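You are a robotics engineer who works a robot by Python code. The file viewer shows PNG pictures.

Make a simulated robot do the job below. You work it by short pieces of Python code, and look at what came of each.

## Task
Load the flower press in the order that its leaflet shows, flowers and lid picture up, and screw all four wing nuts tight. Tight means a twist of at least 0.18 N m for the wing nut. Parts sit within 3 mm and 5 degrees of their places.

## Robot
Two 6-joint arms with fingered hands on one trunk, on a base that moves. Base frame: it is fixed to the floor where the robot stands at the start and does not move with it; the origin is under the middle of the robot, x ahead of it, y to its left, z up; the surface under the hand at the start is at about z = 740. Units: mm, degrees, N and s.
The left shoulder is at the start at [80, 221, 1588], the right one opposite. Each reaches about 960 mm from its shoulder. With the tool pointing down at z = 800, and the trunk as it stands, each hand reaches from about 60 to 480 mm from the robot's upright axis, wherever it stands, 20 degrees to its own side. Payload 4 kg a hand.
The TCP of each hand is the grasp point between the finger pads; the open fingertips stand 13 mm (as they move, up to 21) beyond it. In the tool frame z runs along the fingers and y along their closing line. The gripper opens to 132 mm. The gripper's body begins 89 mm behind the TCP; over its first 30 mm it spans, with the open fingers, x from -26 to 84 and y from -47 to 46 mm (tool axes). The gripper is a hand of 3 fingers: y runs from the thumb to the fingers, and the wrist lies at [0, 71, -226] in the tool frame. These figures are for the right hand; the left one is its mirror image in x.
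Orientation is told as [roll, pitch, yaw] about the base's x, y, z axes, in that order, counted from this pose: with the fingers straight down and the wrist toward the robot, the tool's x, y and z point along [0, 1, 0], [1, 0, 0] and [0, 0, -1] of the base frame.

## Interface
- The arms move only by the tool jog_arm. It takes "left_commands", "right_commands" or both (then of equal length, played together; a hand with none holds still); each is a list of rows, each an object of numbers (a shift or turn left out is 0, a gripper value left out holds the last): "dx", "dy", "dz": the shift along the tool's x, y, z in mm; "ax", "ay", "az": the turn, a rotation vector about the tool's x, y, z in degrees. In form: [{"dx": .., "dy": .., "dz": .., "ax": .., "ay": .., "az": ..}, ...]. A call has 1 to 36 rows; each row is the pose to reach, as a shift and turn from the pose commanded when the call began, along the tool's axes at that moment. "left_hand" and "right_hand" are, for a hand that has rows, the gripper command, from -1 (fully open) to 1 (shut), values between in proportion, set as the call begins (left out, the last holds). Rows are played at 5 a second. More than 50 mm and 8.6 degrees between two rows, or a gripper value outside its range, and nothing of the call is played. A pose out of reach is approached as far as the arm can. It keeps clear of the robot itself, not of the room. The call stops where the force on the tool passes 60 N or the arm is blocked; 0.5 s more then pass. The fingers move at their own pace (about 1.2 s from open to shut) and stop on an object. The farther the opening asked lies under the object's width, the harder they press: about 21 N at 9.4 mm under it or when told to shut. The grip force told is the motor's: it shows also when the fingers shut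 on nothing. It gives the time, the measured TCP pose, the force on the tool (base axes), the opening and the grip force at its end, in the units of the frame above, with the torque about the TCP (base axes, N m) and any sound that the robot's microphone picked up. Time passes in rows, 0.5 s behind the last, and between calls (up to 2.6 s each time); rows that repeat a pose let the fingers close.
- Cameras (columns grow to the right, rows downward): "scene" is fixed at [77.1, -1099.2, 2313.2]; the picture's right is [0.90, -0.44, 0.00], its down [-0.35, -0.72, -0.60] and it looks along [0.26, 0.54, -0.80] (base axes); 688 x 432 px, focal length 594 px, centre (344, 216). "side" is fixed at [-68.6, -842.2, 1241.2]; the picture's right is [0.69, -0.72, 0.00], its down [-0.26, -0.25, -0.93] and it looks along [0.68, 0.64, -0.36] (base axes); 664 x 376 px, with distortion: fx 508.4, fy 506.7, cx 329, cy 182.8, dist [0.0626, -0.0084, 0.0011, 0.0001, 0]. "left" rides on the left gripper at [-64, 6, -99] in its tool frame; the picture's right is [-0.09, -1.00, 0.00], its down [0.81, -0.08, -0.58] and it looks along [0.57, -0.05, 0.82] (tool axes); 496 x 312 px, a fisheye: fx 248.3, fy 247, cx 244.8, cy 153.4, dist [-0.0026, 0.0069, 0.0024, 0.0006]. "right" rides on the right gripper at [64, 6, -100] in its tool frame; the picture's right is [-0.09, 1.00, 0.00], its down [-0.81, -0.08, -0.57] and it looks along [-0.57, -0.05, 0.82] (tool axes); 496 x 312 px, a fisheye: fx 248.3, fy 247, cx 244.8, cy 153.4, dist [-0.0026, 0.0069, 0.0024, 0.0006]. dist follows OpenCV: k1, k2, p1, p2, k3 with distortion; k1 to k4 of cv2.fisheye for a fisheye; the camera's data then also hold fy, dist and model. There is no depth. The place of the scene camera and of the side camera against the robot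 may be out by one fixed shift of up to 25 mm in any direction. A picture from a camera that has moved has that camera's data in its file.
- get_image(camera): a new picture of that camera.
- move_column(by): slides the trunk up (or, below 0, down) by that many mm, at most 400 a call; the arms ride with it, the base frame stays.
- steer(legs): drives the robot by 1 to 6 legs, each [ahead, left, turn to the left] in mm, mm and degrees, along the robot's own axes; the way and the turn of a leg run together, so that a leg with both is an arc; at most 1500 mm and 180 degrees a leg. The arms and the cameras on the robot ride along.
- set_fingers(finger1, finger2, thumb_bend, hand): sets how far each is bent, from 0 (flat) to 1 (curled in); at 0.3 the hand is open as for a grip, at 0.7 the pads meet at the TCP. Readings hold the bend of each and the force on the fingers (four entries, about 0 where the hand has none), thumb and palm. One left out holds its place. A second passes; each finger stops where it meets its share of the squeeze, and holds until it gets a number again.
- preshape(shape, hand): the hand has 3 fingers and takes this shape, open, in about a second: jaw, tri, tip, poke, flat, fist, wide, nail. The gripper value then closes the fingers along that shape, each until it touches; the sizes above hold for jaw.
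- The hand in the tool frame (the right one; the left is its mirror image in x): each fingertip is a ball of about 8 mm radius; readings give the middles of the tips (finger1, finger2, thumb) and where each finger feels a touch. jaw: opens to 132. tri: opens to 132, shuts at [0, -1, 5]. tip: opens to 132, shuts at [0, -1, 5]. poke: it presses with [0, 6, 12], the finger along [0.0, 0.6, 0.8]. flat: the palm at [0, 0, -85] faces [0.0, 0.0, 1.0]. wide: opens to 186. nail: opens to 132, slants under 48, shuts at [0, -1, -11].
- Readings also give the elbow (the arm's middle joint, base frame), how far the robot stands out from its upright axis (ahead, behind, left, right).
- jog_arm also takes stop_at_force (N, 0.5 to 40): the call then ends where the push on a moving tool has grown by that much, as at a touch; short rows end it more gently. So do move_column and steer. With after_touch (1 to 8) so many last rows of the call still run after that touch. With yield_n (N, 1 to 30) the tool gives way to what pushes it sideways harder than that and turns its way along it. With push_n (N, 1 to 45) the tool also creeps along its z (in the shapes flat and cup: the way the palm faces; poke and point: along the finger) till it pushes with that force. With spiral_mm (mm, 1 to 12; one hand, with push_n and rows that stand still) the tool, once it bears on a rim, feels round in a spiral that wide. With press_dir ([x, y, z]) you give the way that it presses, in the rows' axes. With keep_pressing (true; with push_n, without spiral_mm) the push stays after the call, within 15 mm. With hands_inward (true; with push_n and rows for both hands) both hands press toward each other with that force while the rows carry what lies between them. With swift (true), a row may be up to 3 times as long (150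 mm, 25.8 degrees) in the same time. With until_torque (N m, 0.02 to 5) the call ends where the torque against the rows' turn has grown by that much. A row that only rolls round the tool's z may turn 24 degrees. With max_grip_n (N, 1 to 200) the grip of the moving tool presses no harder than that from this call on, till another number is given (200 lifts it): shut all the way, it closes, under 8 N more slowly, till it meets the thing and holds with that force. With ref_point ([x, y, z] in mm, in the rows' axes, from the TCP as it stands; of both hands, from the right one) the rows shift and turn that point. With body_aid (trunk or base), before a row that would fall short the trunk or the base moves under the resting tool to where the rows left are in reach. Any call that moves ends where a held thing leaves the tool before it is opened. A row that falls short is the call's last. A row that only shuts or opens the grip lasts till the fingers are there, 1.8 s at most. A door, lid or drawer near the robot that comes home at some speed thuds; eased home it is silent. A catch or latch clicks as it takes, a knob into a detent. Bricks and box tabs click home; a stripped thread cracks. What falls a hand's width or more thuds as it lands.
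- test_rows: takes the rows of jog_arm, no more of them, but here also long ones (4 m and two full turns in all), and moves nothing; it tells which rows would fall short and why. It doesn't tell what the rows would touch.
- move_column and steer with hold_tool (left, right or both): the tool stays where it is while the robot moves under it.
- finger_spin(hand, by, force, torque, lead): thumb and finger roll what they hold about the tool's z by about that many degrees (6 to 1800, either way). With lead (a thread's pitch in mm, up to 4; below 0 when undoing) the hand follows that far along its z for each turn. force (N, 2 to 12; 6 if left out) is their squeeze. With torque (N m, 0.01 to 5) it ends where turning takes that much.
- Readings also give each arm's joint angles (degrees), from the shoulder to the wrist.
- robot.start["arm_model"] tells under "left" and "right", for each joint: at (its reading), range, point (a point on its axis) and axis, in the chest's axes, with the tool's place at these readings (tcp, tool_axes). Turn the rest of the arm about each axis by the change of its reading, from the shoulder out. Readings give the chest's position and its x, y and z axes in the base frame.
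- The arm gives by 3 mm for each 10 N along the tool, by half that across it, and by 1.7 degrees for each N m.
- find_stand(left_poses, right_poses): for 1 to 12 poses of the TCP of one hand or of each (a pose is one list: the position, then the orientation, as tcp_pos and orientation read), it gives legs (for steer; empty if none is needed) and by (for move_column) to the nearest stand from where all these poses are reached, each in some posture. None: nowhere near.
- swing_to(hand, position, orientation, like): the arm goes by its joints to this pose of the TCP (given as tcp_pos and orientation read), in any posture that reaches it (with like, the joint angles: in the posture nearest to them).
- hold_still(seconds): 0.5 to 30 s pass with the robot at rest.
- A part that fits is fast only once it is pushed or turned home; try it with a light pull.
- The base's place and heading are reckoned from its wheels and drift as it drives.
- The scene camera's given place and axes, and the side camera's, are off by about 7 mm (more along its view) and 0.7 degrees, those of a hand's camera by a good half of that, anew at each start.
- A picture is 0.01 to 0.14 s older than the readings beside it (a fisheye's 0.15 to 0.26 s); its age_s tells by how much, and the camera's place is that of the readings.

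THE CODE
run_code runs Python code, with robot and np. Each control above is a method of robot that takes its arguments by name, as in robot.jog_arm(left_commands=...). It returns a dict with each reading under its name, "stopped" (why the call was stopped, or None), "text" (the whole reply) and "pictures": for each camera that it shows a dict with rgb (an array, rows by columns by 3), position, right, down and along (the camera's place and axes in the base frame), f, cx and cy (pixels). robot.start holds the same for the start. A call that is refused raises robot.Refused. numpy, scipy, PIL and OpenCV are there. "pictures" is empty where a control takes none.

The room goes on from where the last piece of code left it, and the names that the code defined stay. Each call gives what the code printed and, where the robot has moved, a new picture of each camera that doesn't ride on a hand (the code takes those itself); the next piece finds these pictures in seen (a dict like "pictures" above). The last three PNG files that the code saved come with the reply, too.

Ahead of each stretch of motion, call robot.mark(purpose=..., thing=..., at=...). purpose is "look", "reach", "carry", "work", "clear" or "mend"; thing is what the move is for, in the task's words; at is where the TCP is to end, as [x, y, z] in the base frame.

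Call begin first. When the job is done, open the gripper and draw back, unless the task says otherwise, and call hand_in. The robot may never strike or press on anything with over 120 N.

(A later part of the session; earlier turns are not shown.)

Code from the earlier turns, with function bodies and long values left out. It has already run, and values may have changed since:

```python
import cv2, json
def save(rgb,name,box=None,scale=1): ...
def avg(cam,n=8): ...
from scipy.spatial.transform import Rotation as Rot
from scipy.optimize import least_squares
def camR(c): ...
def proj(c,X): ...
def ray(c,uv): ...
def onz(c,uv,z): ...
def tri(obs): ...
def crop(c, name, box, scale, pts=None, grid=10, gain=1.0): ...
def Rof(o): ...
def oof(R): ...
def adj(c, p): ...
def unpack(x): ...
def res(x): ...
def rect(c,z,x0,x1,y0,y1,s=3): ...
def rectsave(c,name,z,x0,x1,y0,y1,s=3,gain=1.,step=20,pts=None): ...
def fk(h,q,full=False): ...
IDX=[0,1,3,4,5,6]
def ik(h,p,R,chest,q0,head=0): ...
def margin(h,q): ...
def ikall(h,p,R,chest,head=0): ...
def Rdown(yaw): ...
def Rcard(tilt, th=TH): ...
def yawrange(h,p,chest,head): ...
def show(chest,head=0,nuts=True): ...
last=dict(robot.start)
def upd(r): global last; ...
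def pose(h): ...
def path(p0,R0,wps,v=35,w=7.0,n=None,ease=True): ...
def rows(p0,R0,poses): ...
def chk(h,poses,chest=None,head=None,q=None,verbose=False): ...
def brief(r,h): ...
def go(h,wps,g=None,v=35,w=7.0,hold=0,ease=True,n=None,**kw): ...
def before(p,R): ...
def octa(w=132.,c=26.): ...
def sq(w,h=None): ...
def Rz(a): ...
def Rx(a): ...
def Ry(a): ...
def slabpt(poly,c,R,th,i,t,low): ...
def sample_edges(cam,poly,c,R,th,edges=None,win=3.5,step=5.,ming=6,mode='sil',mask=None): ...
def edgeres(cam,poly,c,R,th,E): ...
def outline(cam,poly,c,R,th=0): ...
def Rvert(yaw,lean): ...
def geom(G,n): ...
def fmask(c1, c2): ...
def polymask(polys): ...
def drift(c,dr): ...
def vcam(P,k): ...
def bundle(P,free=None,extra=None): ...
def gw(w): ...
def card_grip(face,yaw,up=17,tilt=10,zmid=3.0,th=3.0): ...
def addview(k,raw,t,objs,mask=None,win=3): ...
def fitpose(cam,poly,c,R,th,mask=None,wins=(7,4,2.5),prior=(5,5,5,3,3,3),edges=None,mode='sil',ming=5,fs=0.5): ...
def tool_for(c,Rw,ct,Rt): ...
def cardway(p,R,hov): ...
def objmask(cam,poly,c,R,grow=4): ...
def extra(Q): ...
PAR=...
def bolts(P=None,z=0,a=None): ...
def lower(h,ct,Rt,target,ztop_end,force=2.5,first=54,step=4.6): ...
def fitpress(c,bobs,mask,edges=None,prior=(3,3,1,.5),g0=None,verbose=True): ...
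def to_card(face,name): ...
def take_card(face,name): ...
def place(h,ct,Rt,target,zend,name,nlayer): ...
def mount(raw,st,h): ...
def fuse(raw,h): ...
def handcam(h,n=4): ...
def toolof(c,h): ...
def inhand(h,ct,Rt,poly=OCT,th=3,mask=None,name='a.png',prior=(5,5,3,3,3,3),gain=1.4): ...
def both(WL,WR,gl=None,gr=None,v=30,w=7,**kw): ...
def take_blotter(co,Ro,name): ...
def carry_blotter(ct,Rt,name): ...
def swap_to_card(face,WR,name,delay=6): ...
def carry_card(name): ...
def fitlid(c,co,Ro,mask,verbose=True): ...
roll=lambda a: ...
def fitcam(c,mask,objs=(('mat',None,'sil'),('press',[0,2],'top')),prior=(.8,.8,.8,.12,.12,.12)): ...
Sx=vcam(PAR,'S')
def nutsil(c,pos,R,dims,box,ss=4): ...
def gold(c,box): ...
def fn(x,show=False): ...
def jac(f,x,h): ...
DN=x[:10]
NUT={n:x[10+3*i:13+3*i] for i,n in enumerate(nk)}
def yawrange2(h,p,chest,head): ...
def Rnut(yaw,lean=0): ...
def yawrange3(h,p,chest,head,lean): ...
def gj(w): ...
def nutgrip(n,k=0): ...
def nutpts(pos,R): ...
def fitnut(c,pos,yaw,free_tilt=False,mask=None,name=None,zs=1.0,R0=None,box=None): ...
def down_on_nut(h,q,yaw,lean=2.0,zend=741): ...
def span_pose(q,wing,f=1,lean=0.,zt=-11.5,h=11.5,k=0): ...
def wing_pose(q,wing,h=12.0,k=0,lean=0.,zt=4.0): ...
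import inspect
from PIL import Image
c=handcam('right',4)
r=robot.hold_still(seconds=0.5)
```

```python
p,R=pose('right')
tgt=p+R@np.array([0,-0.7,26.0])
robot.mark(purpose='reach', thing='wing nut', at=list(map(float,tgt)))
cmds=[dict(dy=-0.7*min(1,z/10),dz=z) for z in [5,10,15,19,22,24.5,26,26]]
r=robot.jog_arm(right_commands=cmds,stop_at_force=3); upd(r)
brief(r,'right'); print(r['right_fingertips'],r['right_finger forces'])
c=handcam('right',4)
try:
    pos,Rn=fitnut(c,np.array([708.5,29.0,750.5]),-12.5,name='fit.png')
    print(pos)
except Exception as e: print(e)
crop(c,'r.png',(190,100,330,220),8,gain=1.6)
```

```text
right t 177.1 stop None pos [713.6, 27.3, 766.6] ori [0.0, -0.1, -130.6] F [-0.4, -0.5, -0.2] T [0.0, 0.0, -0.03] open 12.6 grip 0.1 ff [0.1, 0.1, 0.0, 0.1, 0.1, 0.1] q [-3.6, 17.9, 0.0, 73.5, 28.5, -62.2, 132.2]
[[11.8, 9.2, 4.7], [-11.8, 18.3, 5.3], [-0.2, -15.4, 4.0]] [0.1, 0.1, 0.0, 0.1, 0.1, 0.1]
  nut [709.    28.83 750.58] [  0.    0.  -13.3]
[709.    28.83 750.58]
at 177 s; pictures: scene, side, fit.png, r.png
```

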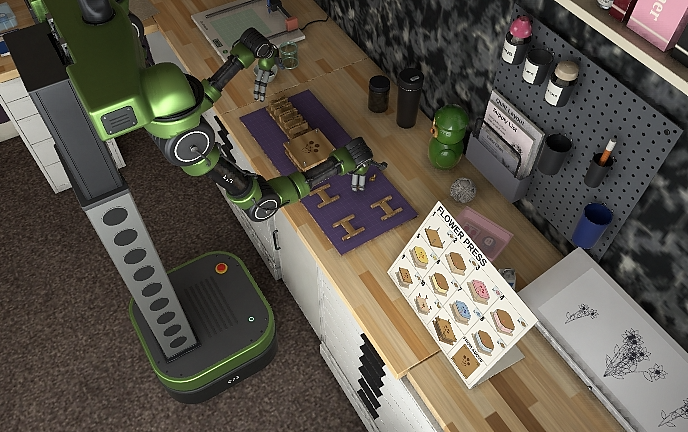

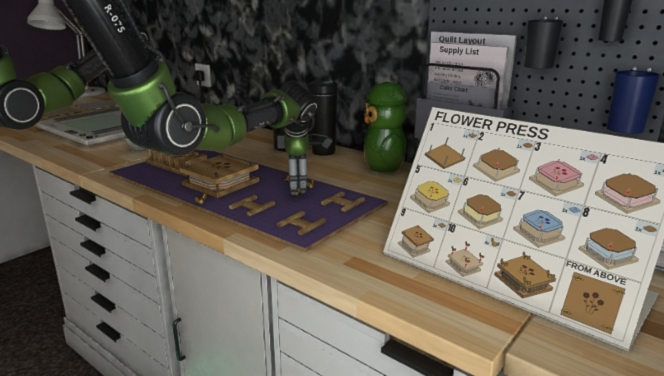

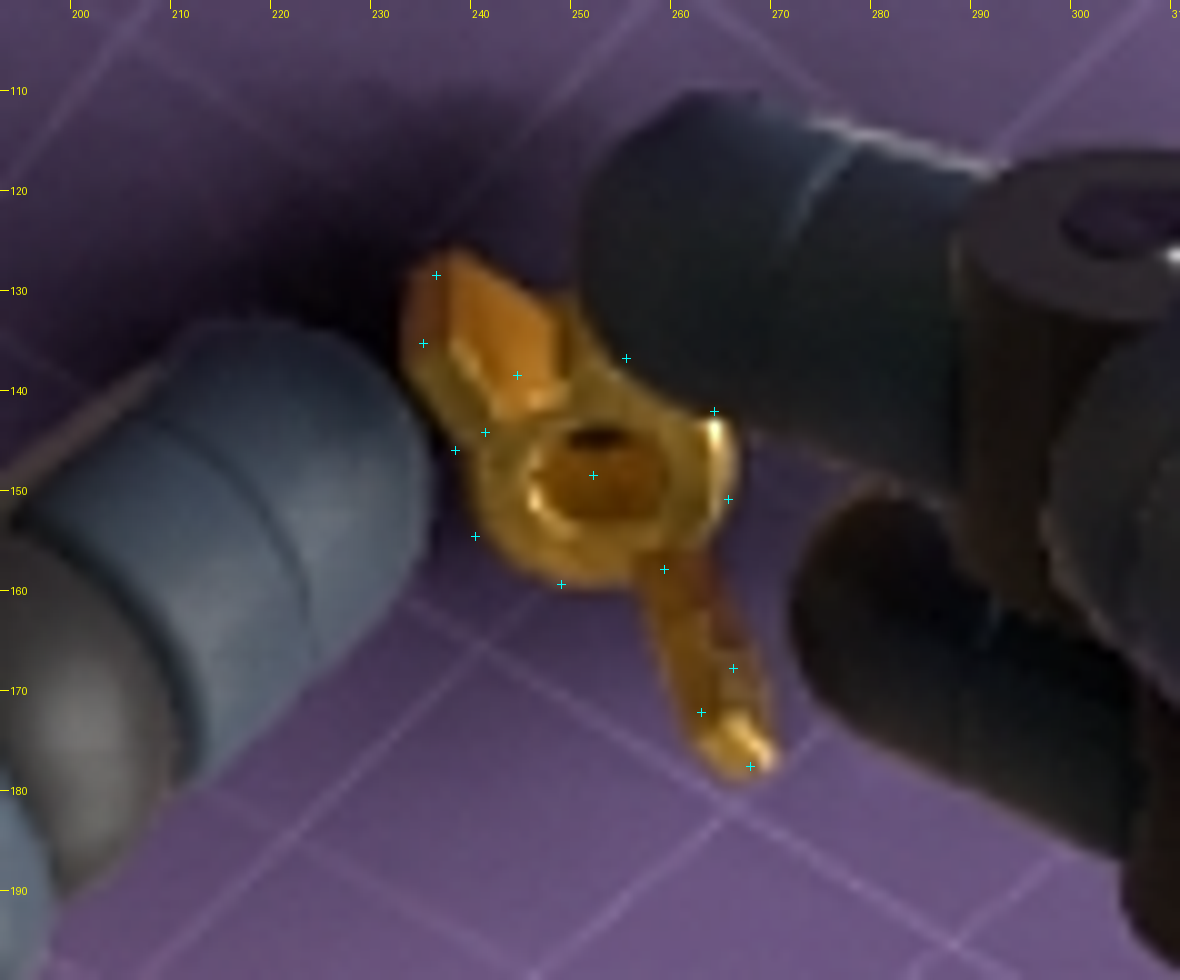

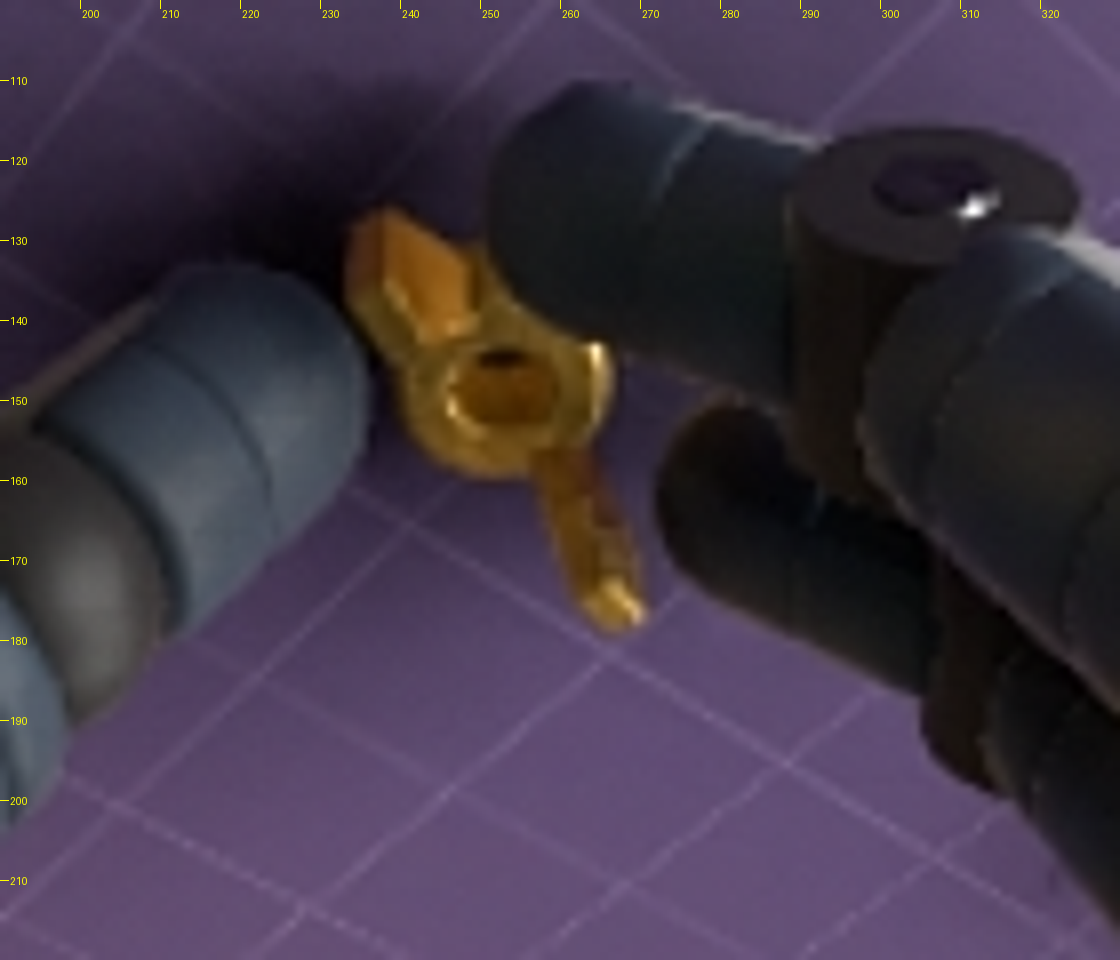

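```python
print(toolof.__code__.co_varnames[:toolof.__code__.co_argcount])
pt,Rt=toolof(c,'right')
print(pt,oof(Rt))
nq=Rt.T@(pos-pt); nR=Rt.T@Rn
print('nut base in tool',nq.round(2),'wing dir',nR[:,0].round(3), np.degrees(np.arctan2(nR[1,0],nR[0,0])))
for nm,t in zip(['F1','F2','T'],r['right_fingertips']):
    v=nR.T@(np.array(t)-nq); print(nm,v.round(1))
for nm,t in zip(['F1','F2','T'],[(11.8,4.2,4.3),(-11.8,16.4,5.2),(0,-11.4,4.0)]):
    v=nR.T@(np.array(t)-nq); print(nm,'contact',v.round(1))
print(NUT)
```

```text
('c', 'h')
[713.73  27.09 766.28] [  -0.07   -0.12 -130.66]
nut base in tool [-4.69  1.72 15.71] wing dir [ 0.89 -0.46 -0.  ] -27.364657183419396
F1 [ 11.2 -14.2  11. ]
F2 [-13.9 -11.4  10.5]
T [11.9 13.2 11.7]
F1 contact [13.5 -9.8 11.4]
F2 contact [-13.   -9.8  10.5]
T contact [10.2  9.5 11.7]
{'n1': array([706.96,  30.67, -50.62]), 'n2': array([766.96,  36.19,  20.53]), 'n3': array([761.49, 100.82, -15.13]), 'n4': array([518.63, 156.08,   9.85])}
at 177 s; pictures: none, as the robot has not moved
```

```python
r=robot.set_fingers(finger1=0.745,finger2=0.65,thumb_bend=0.70,hand='right'); upd(r)
brief(r,'right'); print(r['right_bend'],r['right_fingertips'])
r=robot.hold_still(seconds=0.5); upd(r)
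brief(r,'right'); print(r['right_bend'],r['right_fingertips'])
print([l for l in r['text'].split('\n') if 'touch' in l])
c=handcam('right',4)
crop(c,'r.png',(190,100,330,220),8,gain=1.6)
```

```text
right t 178.2 stop None pos [714.1, 28.3, 765.7] ori [0.0, -0.1, -130.6] F [0.1, -0.1, -1.0] T [0.0, 0.0, 0.01] open 1.8 grip 5.7 ff [4.1, 1.1, 0.0, 0.1, 5.1, 0.0] q [-3.7, 17.9, 0.0, 73.5, 28.5, -62.2, 132.3]
[0.73, 0.65, 0.7] [[11.7, 2.4, 1.6], [-12.6, 16.7, 5.7], [0.0, -9.3, 4.5]]
right t 178.7 stop None pos [714.1, 28.3, 765.7] ori [0.0, -0.1, -130.6] F [0.0, -1.3, -0.5] T [0.0, -0.03, -0.02] open 1.6 grip 6.4 ff [4.6, 1.2, 0.1, 0.0, 6.1, 0.0] q [-3.7, 17.9, 0.0, 73.5, 28.5, -62.2, 132.3]
[0.73, 0.64, 0.7] [[11.7, 2.4, 1.6], [-12.6, 16.7, 5.7], [0.0, -9.3, 4.5]]
['right_touch: [[8.1, -1.8, 2.2], [-15.5, 10.8, 6.8], [3.3, -2.8, 3.8]]']
at 179 s; pictures: scene, side, r.png
```

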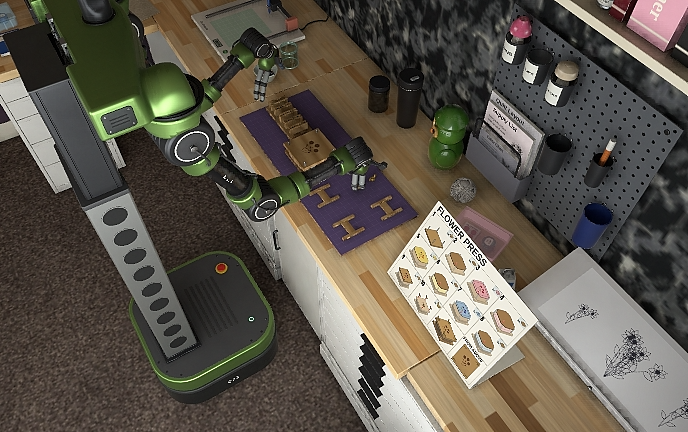

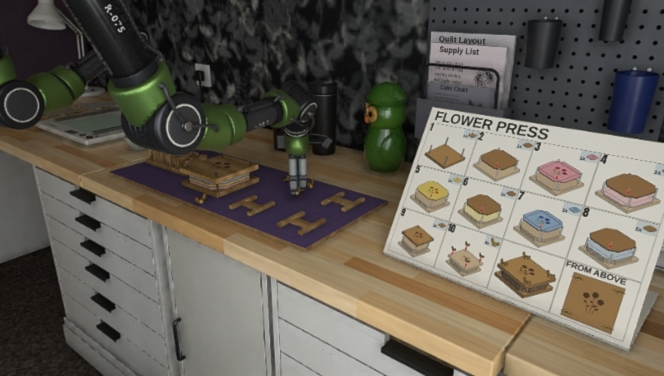

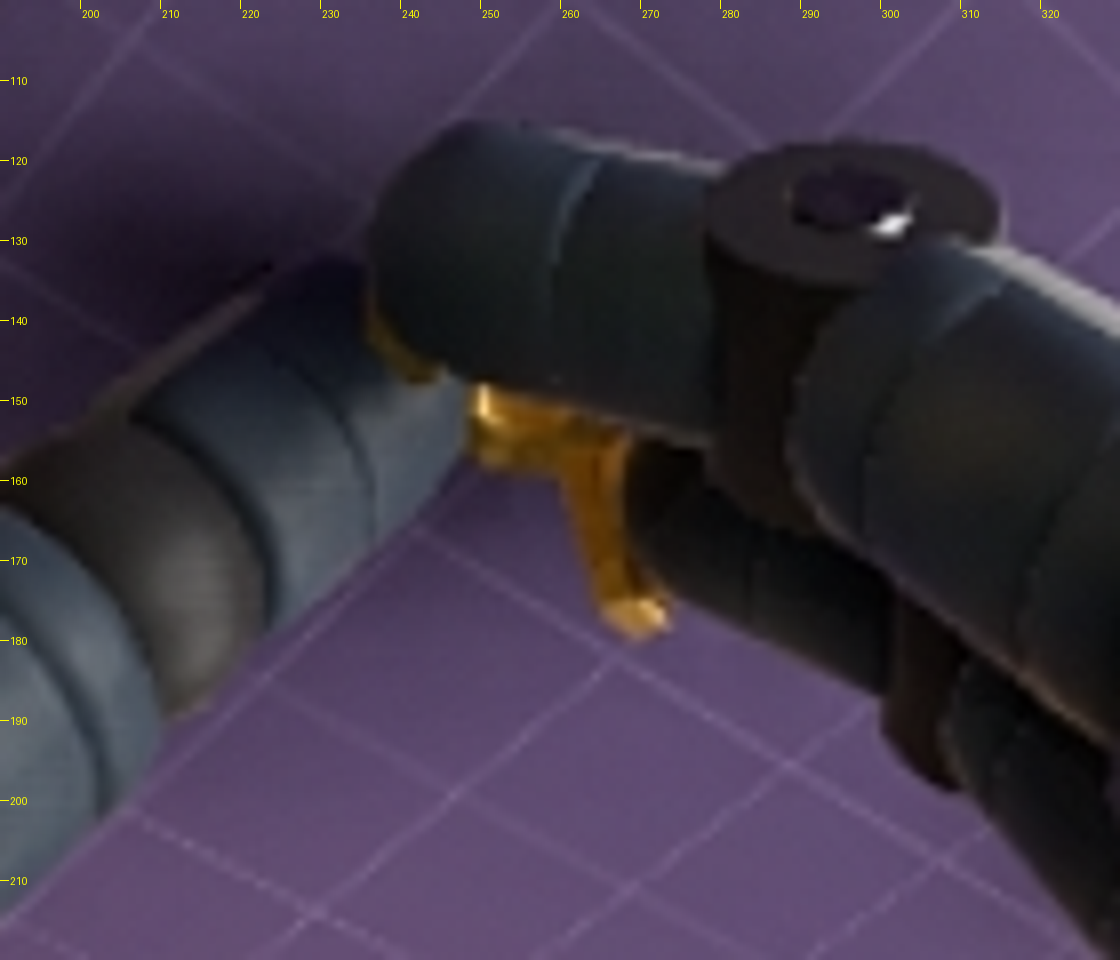

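```python
p,R=pose('right')
robot.mark(purpose='carry', thing='wing nut', at=[690.0,174.0,845.0])
cmds=[dict(dz=-z) for z in [4,12,22,36,52,66,76,80]]
r=robot.jog_arm(right_commands=cmds); upd(r)
brief(r,'right'); print(r['right_bend'],r['right_fingertips'],r.get('right_touch'))
c=handcam('right',6)
crop(c,'r.png',(190,100,330,220),8,gain=1.6)
Sx['rgb']=avg('side',8)['rgb'] if isinstance(avg('side',1),dict) else avg('side',8)
uv=proj(Sx,np.array(r['right_tcp_pos']))
print(uv)
u0,v0=np.ravel(uv)[:2].astype(int)
crop(Sx,'s.png',(u0-30,v0-25,u0+30,v0+25),16,gain=1.4)
```

```text
right t 180.8 stop None pos [713.8, 27.5, 847.0] ori [0.0, -0.1, -130.6] F [-0.1, 0.5, 0.2] T [0.0, 0.0, 0.01] open 1.6 grip 6.5 ff [4.7, 1.2, 0.0, 0.1, 6.1, 0.0] q [-3.6, 18.1, 0.0, 86.4, 26.1, -73.9, 138.7]
[0.73, 0.64, 0.7] [[11.7, 2.4, 1.6], [-12.6, 16.7, 5.7], [0.0, -9.3, 4.5]] [[8.1, -2.3, 2.9], [-15.3, 11.1, 7.3], [3.1, -2.9, 3.6]]
[[297.06 156.42]]
at 181 s; pictures: scene, side, r.png, s.png
```

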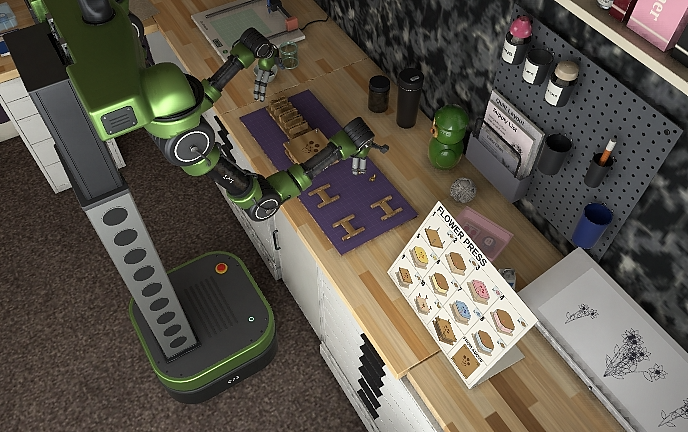

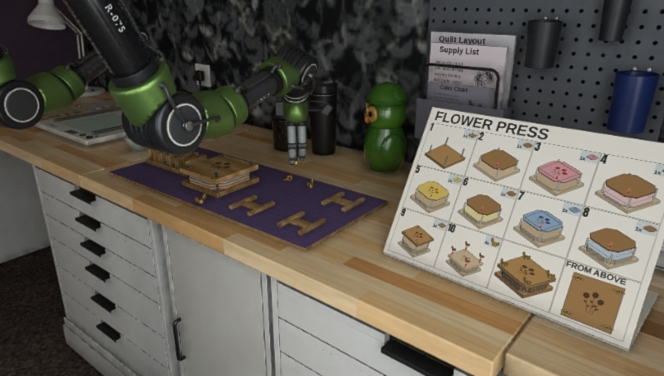

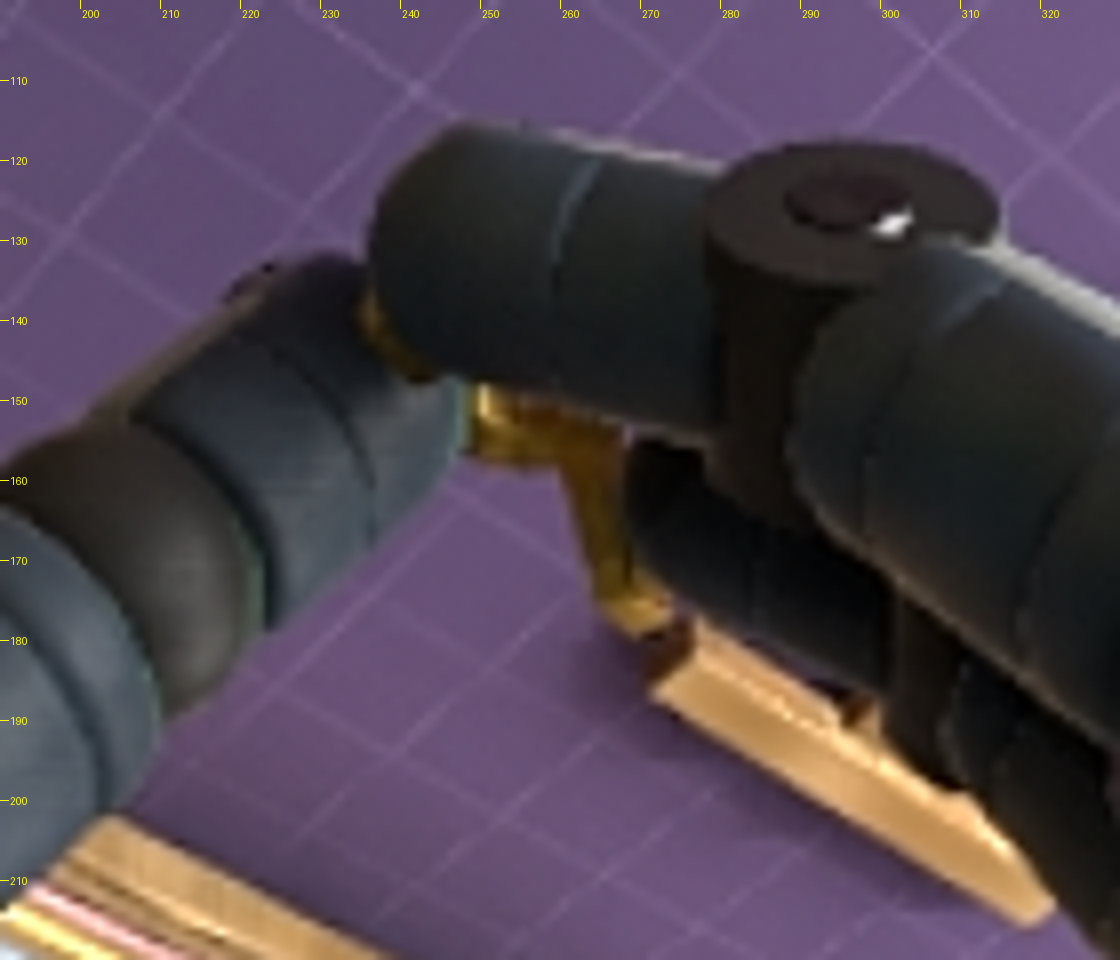

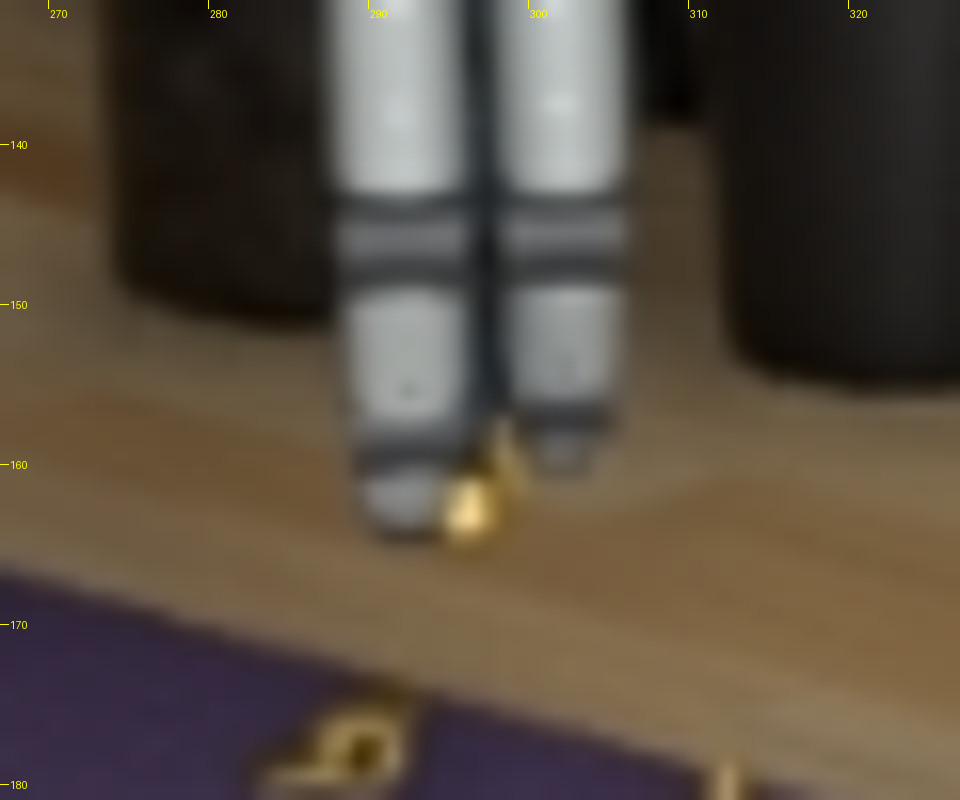

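```python
c_hold1=c
print(DN)
def intool(c,h):
    pt,Rt=toolof(c,h); d=dict(c)
    d['position']=Rt.T@(c['position']-pt)
    for k in('right','down','along'): d[k]=Rt.T@np.array(c[k])
    return d
ct=intool(c_hold1,'right')
box=np.array([228,125,285,190])
gd=gold(ct,box)
im=ct['rgb'][box[1]:box[3],box[0]:box[2]]
pur=((im[...,2]-im[...,1])>12)&((im[...,0]-im[...,1])>4)
vis=np.dstack([gd*255,pur*255,np.zeros_like(gd)]).astype(np.uint8)
A=cv2.resize(vis,None,fx=12,fy=12,interpolation=cv2.INTER_NEAREST); B=cv2.resize(np.clip(im*2,0,255).astype(np.uint8),None,fx=12,fy=12,interpolation=cv2.INTER_CUBIC)
Image.fromarray(np.hstack([A,B])).save('m.png')
```

```text
[ 7.55  6.54  3.4  10.5  15.98 15.95 15.09 15.18  7.26 -0.45]
at 181 s; pictures: m.png
```

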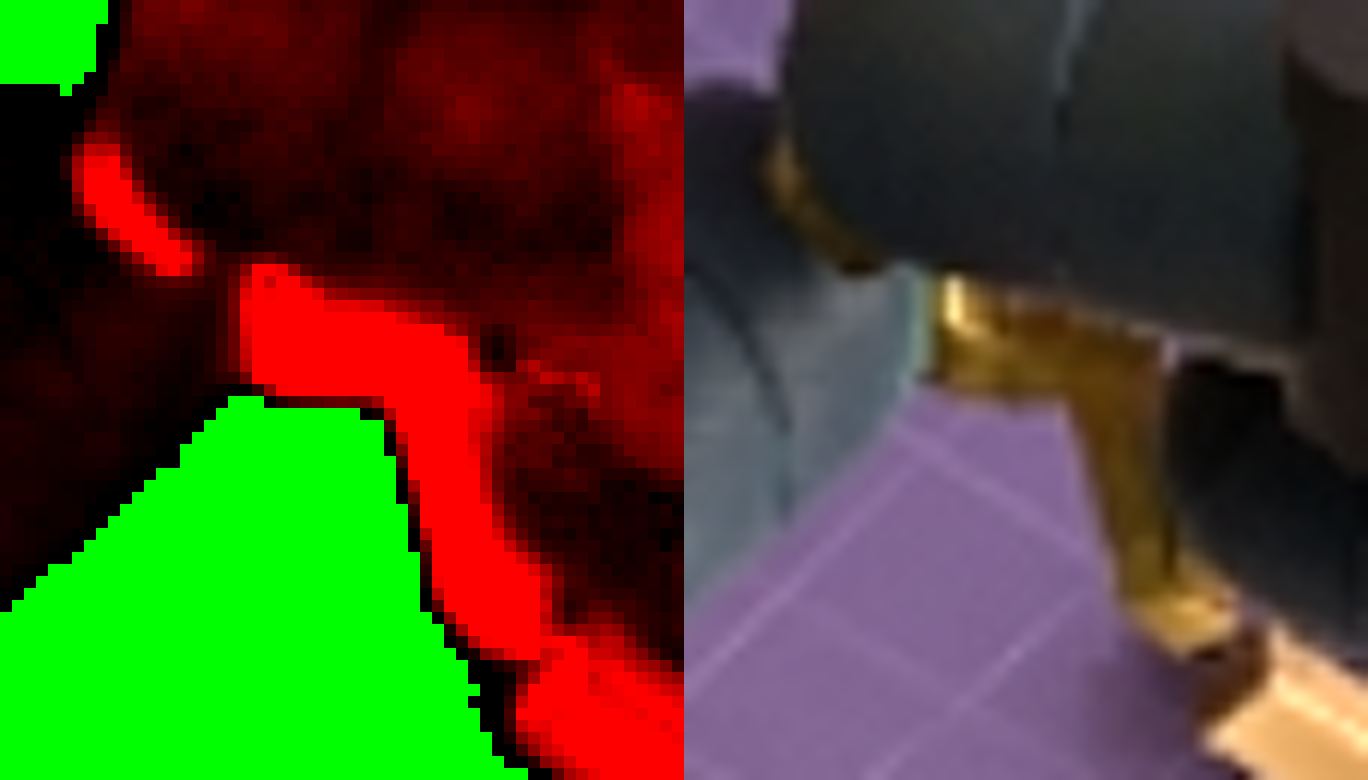

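```python
def polymask(box,polys):
    m=np.zeros(((box[3]-box[1])*4,(box[2]-box[0])*4),np.uint8)
    for P in polys: cv2.fillPoly(m,[np.round((np.array(P,float)-box[:2])*4).astype(np.int32)],255)
    return cv2.resize(m.astype(np.float32)/255,None,fx=.25,fy=.25,interpolation=cv2.INTER_AREA)
# usable regions (pixel coords)
use=polymask(box,[[(229,133),(235,133),(236,138.5),(239,143),(243,146.5),(243.5,152),(229,152)],
                  [(249.5,152),(266,155),(266.5,168),(270,174),(273.5,176),(272,179),(268,180.5),(260,186),(246,175),(246,161),(249.5,157)]])
gdm=gd.copy()
tips=np.array(r['right_fingertips']); 
def fithold(ct,gd,use,box,tips,q0,R0,nprior,name=None,touch=None):
    ap=lambda x:(q0+x[:3],Rot.from_rotvec(np.radians(x[3:])).as_matrix()@R0)
    def f(x):
        q,R=ap(x); n=R[:,1]*np.sign(R[:,1]@nprior)
        e=[((nutsil(ct,q,R,DN,box)-gd)*use).ravel()*0.7,(n-nprior)/0.04,
           [((tips[1]-q)@n-(1.7+6.4))/0.5, (-(tips[2]-q)@n-(1.7+6.6))/0.7], x/np.array([3,3,1.0,10,10,10])]
        return np.concatenate(e)
    x=least_squares(f,np.zeros(6),jac=lambda x:jac(f,x,[.3,.3,.3,2,2,2]),loss='soft_l1',f_scale=0.5,max_nfev=40).x
    q,R=ap(x); print('base',q.round(2),'axis up',R[:,2].round(3),'wing',R[:,0].round(3),'x',x.round(2))
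    for nm,t in zip(['F1','F2','T'],tips): print('  ',nm,(R.T@(t-q)).round(1))
    if touch is not None:
        for nm,t in zip(['F1','F2','T'],touch): print('  touch',nm,(R.T@(np.array(t)-q)).round(1))
    if name:
        S=nutsil(ct,q,R,DN,box); im=cv2.resize(np.clip(ct['rgb'][box[1]:box[3],box[0]:box[2]]*2,0,255).astype(np.uint8),None,fx=14,fy=14,interpolation=cv2.INTER_CUBIC)
        cs,_=cv2.findContours((cv2.resize(S,None,fx=14,fy=14,interpolation=cv2.INTER_CUBIC)>0.5).astype(np.uint8),cv2.RETR_LIST,cv2.CHAIN_APPROX_NONE)
        cv2.drawContours(im,cs,-1,(0,255,255),1); Image.fromarray(im).save(name)
    return q,R
npri=np.array([0.44,0.88,-0.16]); npri/=np.linalg.norm(npri)
hq,hR=fithold(ct,gd,use,box,tips,nq+[0,1.5,-0.3],nR,npri,'m.png',touch=[[8.1,-2.05,2.55],[-15.4,10.95,7.05],[3.2,-2.85,3.7]])
```

```text
base [-4.42  5.03 15.56] axis up [-0.12 -0.12 -0.98] wing [ 0.87 -0.5  -0.05] x [ 0.27  1.81  0.15 -7.36  6.95 -2.26]
   F1 [15.9 -7.9 12.1]
   F2 [-12.4  -7.7   9.3]
   T [11.5  8.3 12.1]
  touch F1 [15.  -2.2 12.1]
  touch F2 [-12.   -1.2   9. ]
  touch T [11.1  1.1 11.7]
at 181 s; pictures: m.png
```

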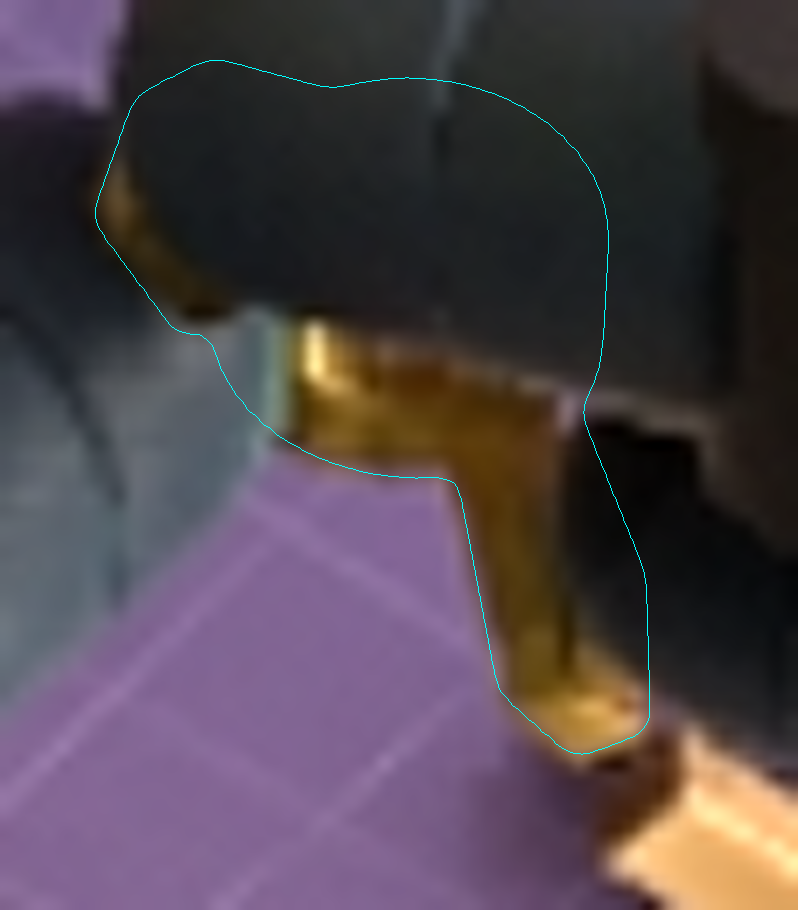

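```python
print(IDX); print(PAR['press'],PAR['bolt'])
print([ (j['range']) for j in robot.start['arm_model']['right']['joints']] if 'joints' in robot.start['arm_model']['right'] else robot.start['arm_model']['right'])
def nutpose(b,psi,hq,hR):
    R=Rz(psi)@hR.T; return np.array(b)-R@hq,R
B=bolts(z=PAR['bolt'][1]); print(B)
pn,Rn_=pose('right'); Rw=Rn_@hR; psi_now=np.degrees(np.arctan2(Rw[1,0],Rw[0,0])); print('psi now',psi_now)
for dzc in (0,-15,-30):
    chest=np.array(last['chest position'])+[0,0,dzc]
    q=np.array(last['right_joint angles']); out=[]
    for psi in np.arange(psi_now-20,psi_now+360,20):
        P,R=nutpose(B[2],psi,hq,hR); q,e=ik('right',P,R,chest,q,4.8); out.append((round(psi),round(margin('right',q)),round(e,1),int(q[3]),int(q[5]),int(q[6])))
    print(dzc,out)
```

```text
[0, 1, 3, 4, 5, 6]
[623.8 225.  761.    5. ] [56.71 45.55]
{'at': [-18.98, 37.7, 0.0, 40.39, 13.39, -115.81, 20.71], 'range': [[-107.0, 107.0], [-66.0, 124.0], [0.0, 0.0], [2.0, 147.0], [-164.0, 164.0], [-115.0, 115.0], [-172.0, 172.0]], 'point': [[74.2, -222.4, 103.8], [74.5, -222.3, 0.2], [139.9, -199.8, -88.6], [320.7, -137.7, -272.3], [414.8, -105.3, -331.7], [630.2, -31.3, -378.9], [585.4, -31.2, -432.7]], 'axis': [[0.0034, 0.0009, -1.0], [0.3253, -0.9456, 0.0003], [0.0, 0.0, 0.0], [0.3253, -0.9456, 0.0003], [0.926, 0.3185, -0.2028], [0.272, -0.9352, -0.2266], [-0.6388, 0.0006, -0.7694]], 'slides': [False, False, False, False, False, False, False], 'tcp': [560.6, -31.1, -604.8], 'tool_axes': [[0.0001, 1.0, 0.0007], [1.0, -0.0001, 0.0052], [0.0052, 0.0007, -1.0]]}
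[[562.36 276.55 806.55]
 [572.25 163.56 806.55]
 [685.24 173.45 806.55]
 [675.35 286.44 806.55]]
psi now -10.722801975294598
0 [(-31, -2, np.float64(0.0), 82, -52, 173), (-11, 25, np.float64(0.0), 77, -59, 147), (9, 45, np.float64(0.0), 69, -70, 125), (29, 33, np.float64(0.0), 58, -81, 107), (49, 23, np.float64(0.0), 44, -92, 90), (69, 18, np.float64(0.0), 20, -96, 69), (89, 7, np.float64(21.1), 22, -108, 56), (109, -2, np.float64(33.5), 22, -116, 40), (129, -7, np.float64(37.1), 22, -121, 22), (149, -7, np.float64(32.2), 22, -122, 3), (169, -3, np.float64(19.0), 21, -118, -14), (189, 3, np.float64(0.0), 25, -112, -33), (209, 6, np.float64(0.0), 46, -108, -54), (229, 16, np.float64(0.0), 60, -99, -73), (249, 28, np.float64(0.0), 70, -86, -90), (269, 42, np.float64(0.0), 78, -73, -108), (289, 43, np.float64(0.0), 82, -60, -129), (309, 16, np.float64(0.0), 84, -52, -156), (329, -14, np.float64(0.0), 82, -52, -186)]
-15 [(-31, -2, np.float64(0.0), 84, -55, 174), (-11, 23, np.float64(0.0), 79, -61, 148), (9, 43, np.float64(0.0), 72, -72, 127), (29, 31, np.float64(0.0), 61, -83, 109), (49, 21, np.float64(0.0), 48, -94, 92), (69, 14, np.float64(0.0), 30, -101, 73), (89, 3, np.float64(12.1), 30, -112, 59), (109, -6, np.float64(23.8), 30, -120, 42), (129, -11, np.float64(27.3), 30, -126, 23), (149, -12, np.float64(22.7), 30, -126, 3), (169, -4, np.float64(12.6), 22, -119, -15), (189, -1, np.float64(0.0), 32, -116, -35), (209, 4, np.float64(0.0), 50, -111, -57), (229, 14, np.float64(0.0), 62, -101, -75), (249, 27, np.float64(0.0), 73, -88, -92), (269, 40, np.float64(0.0), 80, -74, -109), (289, 41, np.float64(0.0), 85, -62, -130), (309, 15, np.float64(0.0), 86, -55, -156), (329, -14, np.float64(0.0), 84, -55, -185)]
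-30 [(-31, -3, np.float64(0.0), 86, -57, 174), (-11, 22, np.float64(0.0), 81, -63, 149), (9, 41, np.float64(0.0), 74, -74, 129), (29, 29, np.float64(0.0), 64, -85, 111), (49, 19, np.float64(0.0), 51, -96, 94), (69, 11, np.float64(0.0), 35, -104, 76), (89, 0, np.float64(6.2), 2, -98, 50), (109, 0, np.float64(21.1), 2, -109, 37), (129, 0, np.float64(24.9), 2, -113, 20), (149, 0, np.float64(19.9), 2, -113, 4), (169, 0, np.float64(5.1), 10, -114, -13), (189, -150, np.float64(0.0), 38, -119, 321), (209, -129, np.float64(0.0), 53, -113, 300), (229, -111, np.float64(0.0), 65, -102, 282), (249, -94, np.float64(0.0), 75, -90, 266), (269, -77, np.float64(0.0), 82, -76, 248), (289, -56, np.float64(0.0), 87, -65, 227), (309, -31, np.float64(0.0), 88, -57, 202), (329, -3, np.float64(0.0), 86, -57, 174)]
at 181 s; pictures: none, as the robot has not moved
```

```python
P,R=nutpose(B[2]+[0,0,30],60,hq,hR); print(P,oof(R))
p0,R0=pose('right'); ps=path(p0,R0,[(P,R)],30,7.0); chk('right',ps)
robot.mark(purpose='carry', thing='wing nut', at=list(map(float,P)))
r=go('right',[(P,R)],v=30,w=7.0,hold=1)
print(r['right_fingertips'],r.get('right_touch'))
c=handcam('right',6)
crop(c,'r.png',(0,0,496,312),3,pts=proj(c,B),gain=1.3)
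crop(c,'r2.png',(200,90,330,200),9,pts=proj(c,np.vstack([B,B-[0,0,9.5]])),gain=1.6)
```

```text
[689.15 179.35 851.93] [ -7.2    7.08 -60.09]
right 13 rows; margin 14.1 err 0.0 max step 5.5 end [ -15.   43.   43.   46. -101.   85.]
right t 183.8 stop None pos [688.7, 179.9, 852.2] ori [-7.1, 7.4, -60.2] F [-0.4, 0.4, 0.5] T [-0.01, 0.01, 0.04] open 1.5 grip 5.9 ff [4.9, 1.2, 0.1, 0.0, 6.4, 0.0] q [-14.6, 41.3, 0.0, 47.5, 46.3, -102.0, 86.3]
[[11.7, 2.4, 1.6], [-12.6, 16.7, 5.7], [0.0, -9.3, 4.5]] [[8.3, -2.0, 3.0], [-15.1, 11.1, 7.1], [2.9, -2.6, 4.3]]
at 184 s; pictures: scene, side, r.png, r2.png
```

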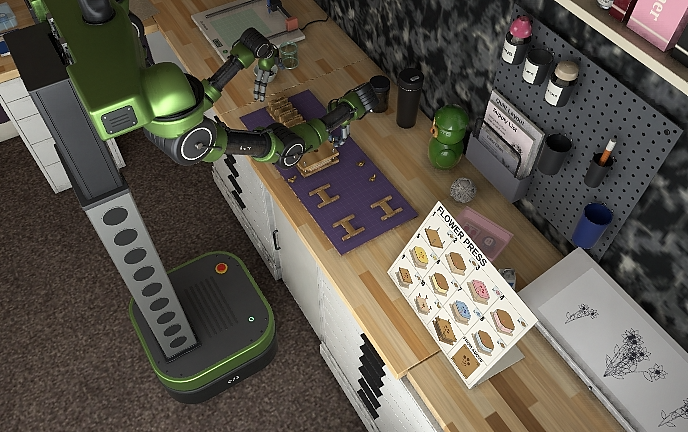

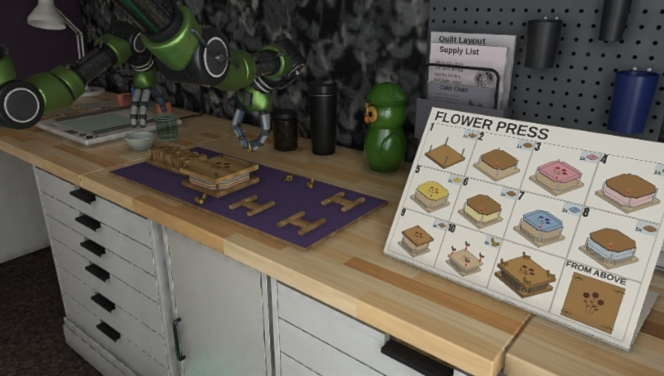

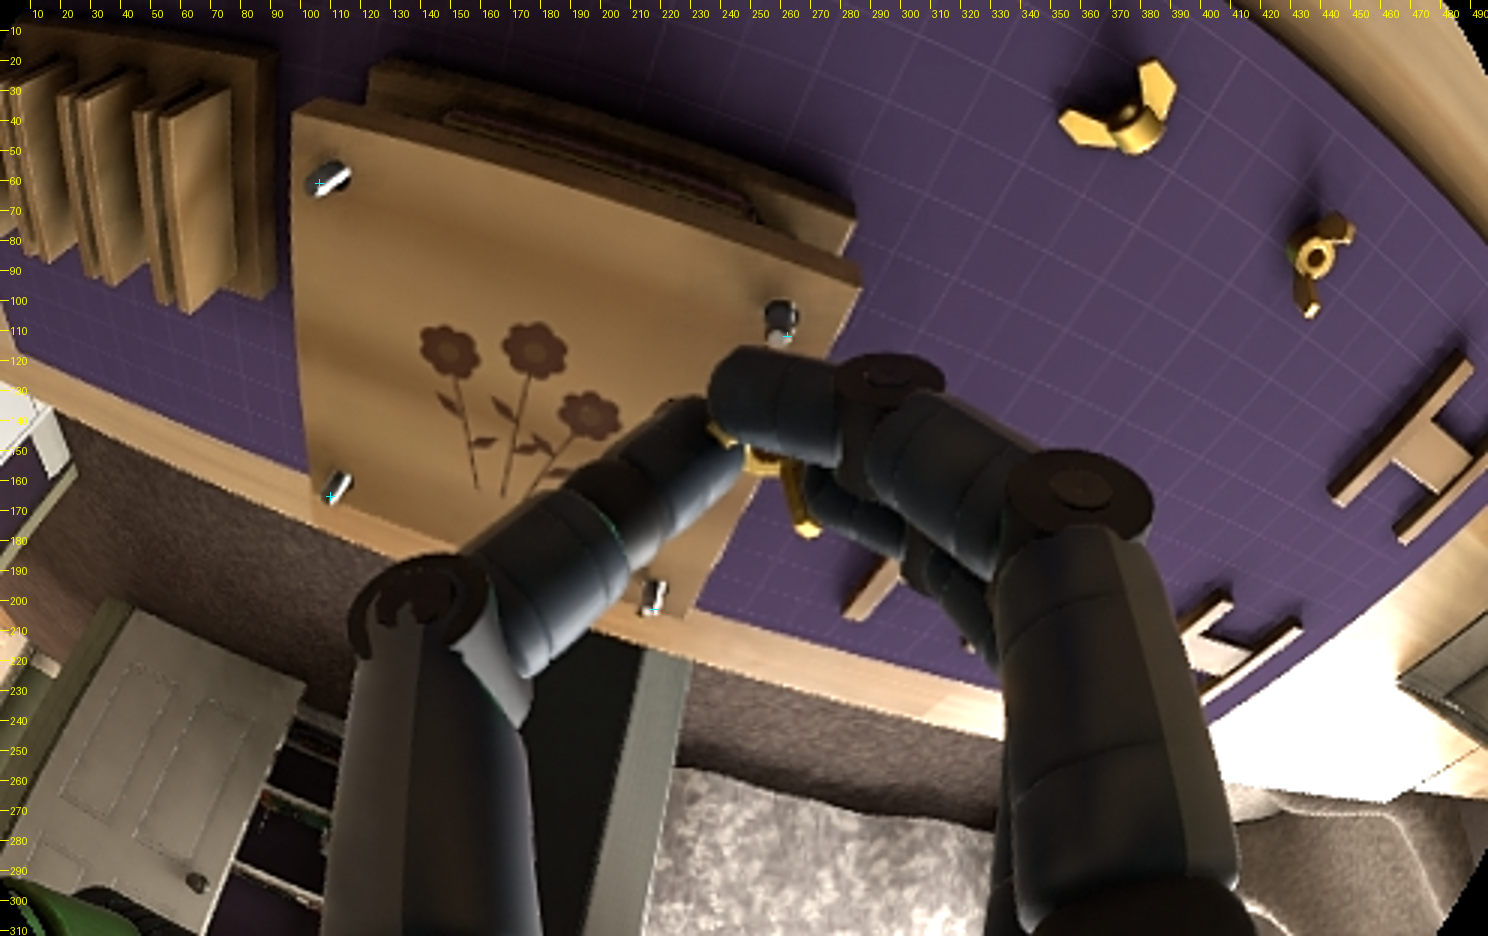

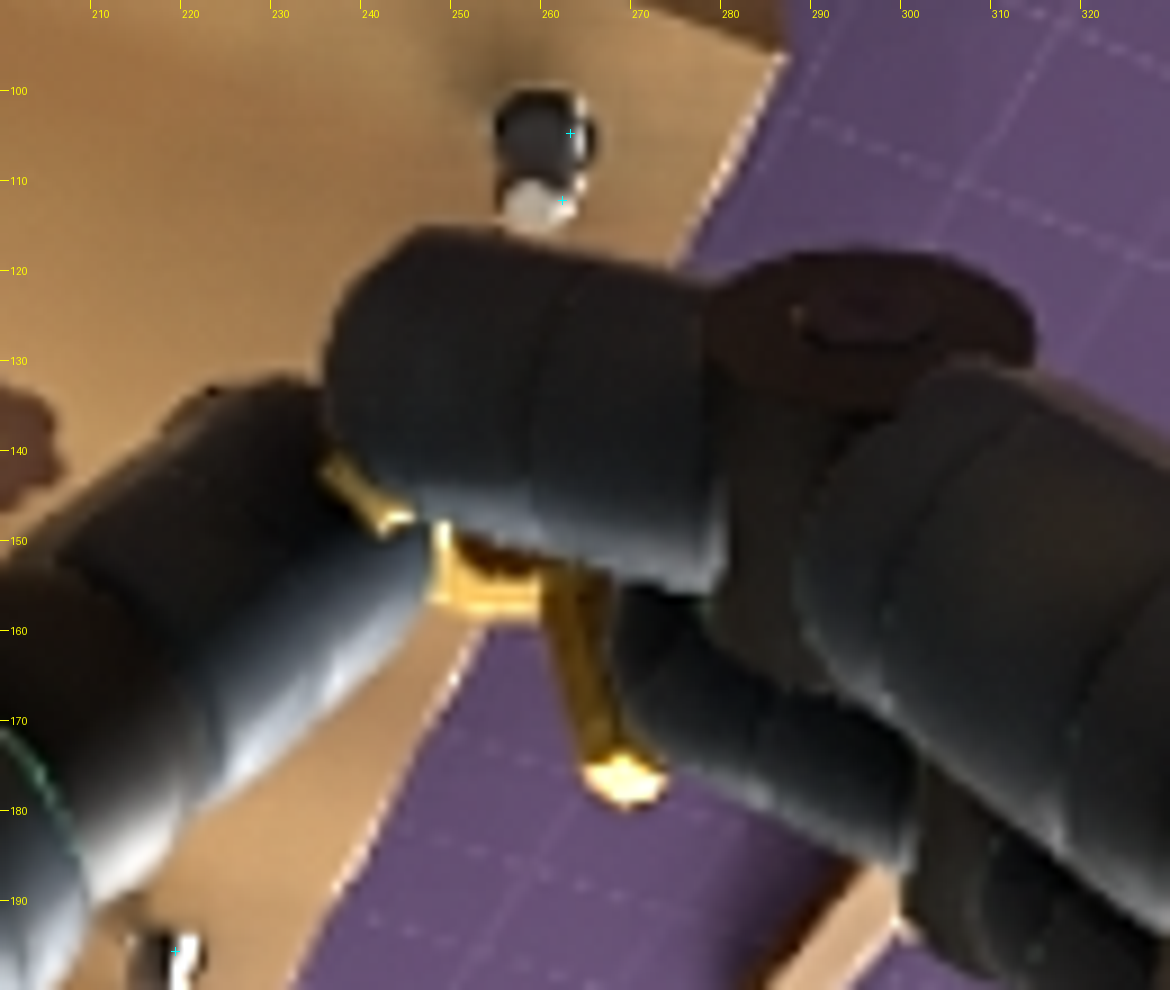

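```python
c_b2=c
def zoomset(c,uvs,name,s=10,scale=16,gain=1.4):
    ims=[]
    for uv in uvs:
        u,v=int(uv[0]),int(uv[1]); crop(c,'tmp.png',(u-s,v-s,u+s,v+s),scale,pts=[uv],grid=5,gain=gain); ims.append(np.array(Image.open('tmp.png').convert('RGB')))
    Image.fromarray(np.hstack(ims)).save(name)
zoomset(c,proj(c,B),'z.png',s=12,scale=15)
cl=handcam('left',6)
uv=proj(cl,B[2]+[0,0,30])[0]; print(uv)
crop(cl,'l.png',(0,0,496,312),3,pts=[uv],gain=1.3)
```

```text
[132.54 285.13]
at 184 s; pictures: tmp.png, z.png, l.png
```

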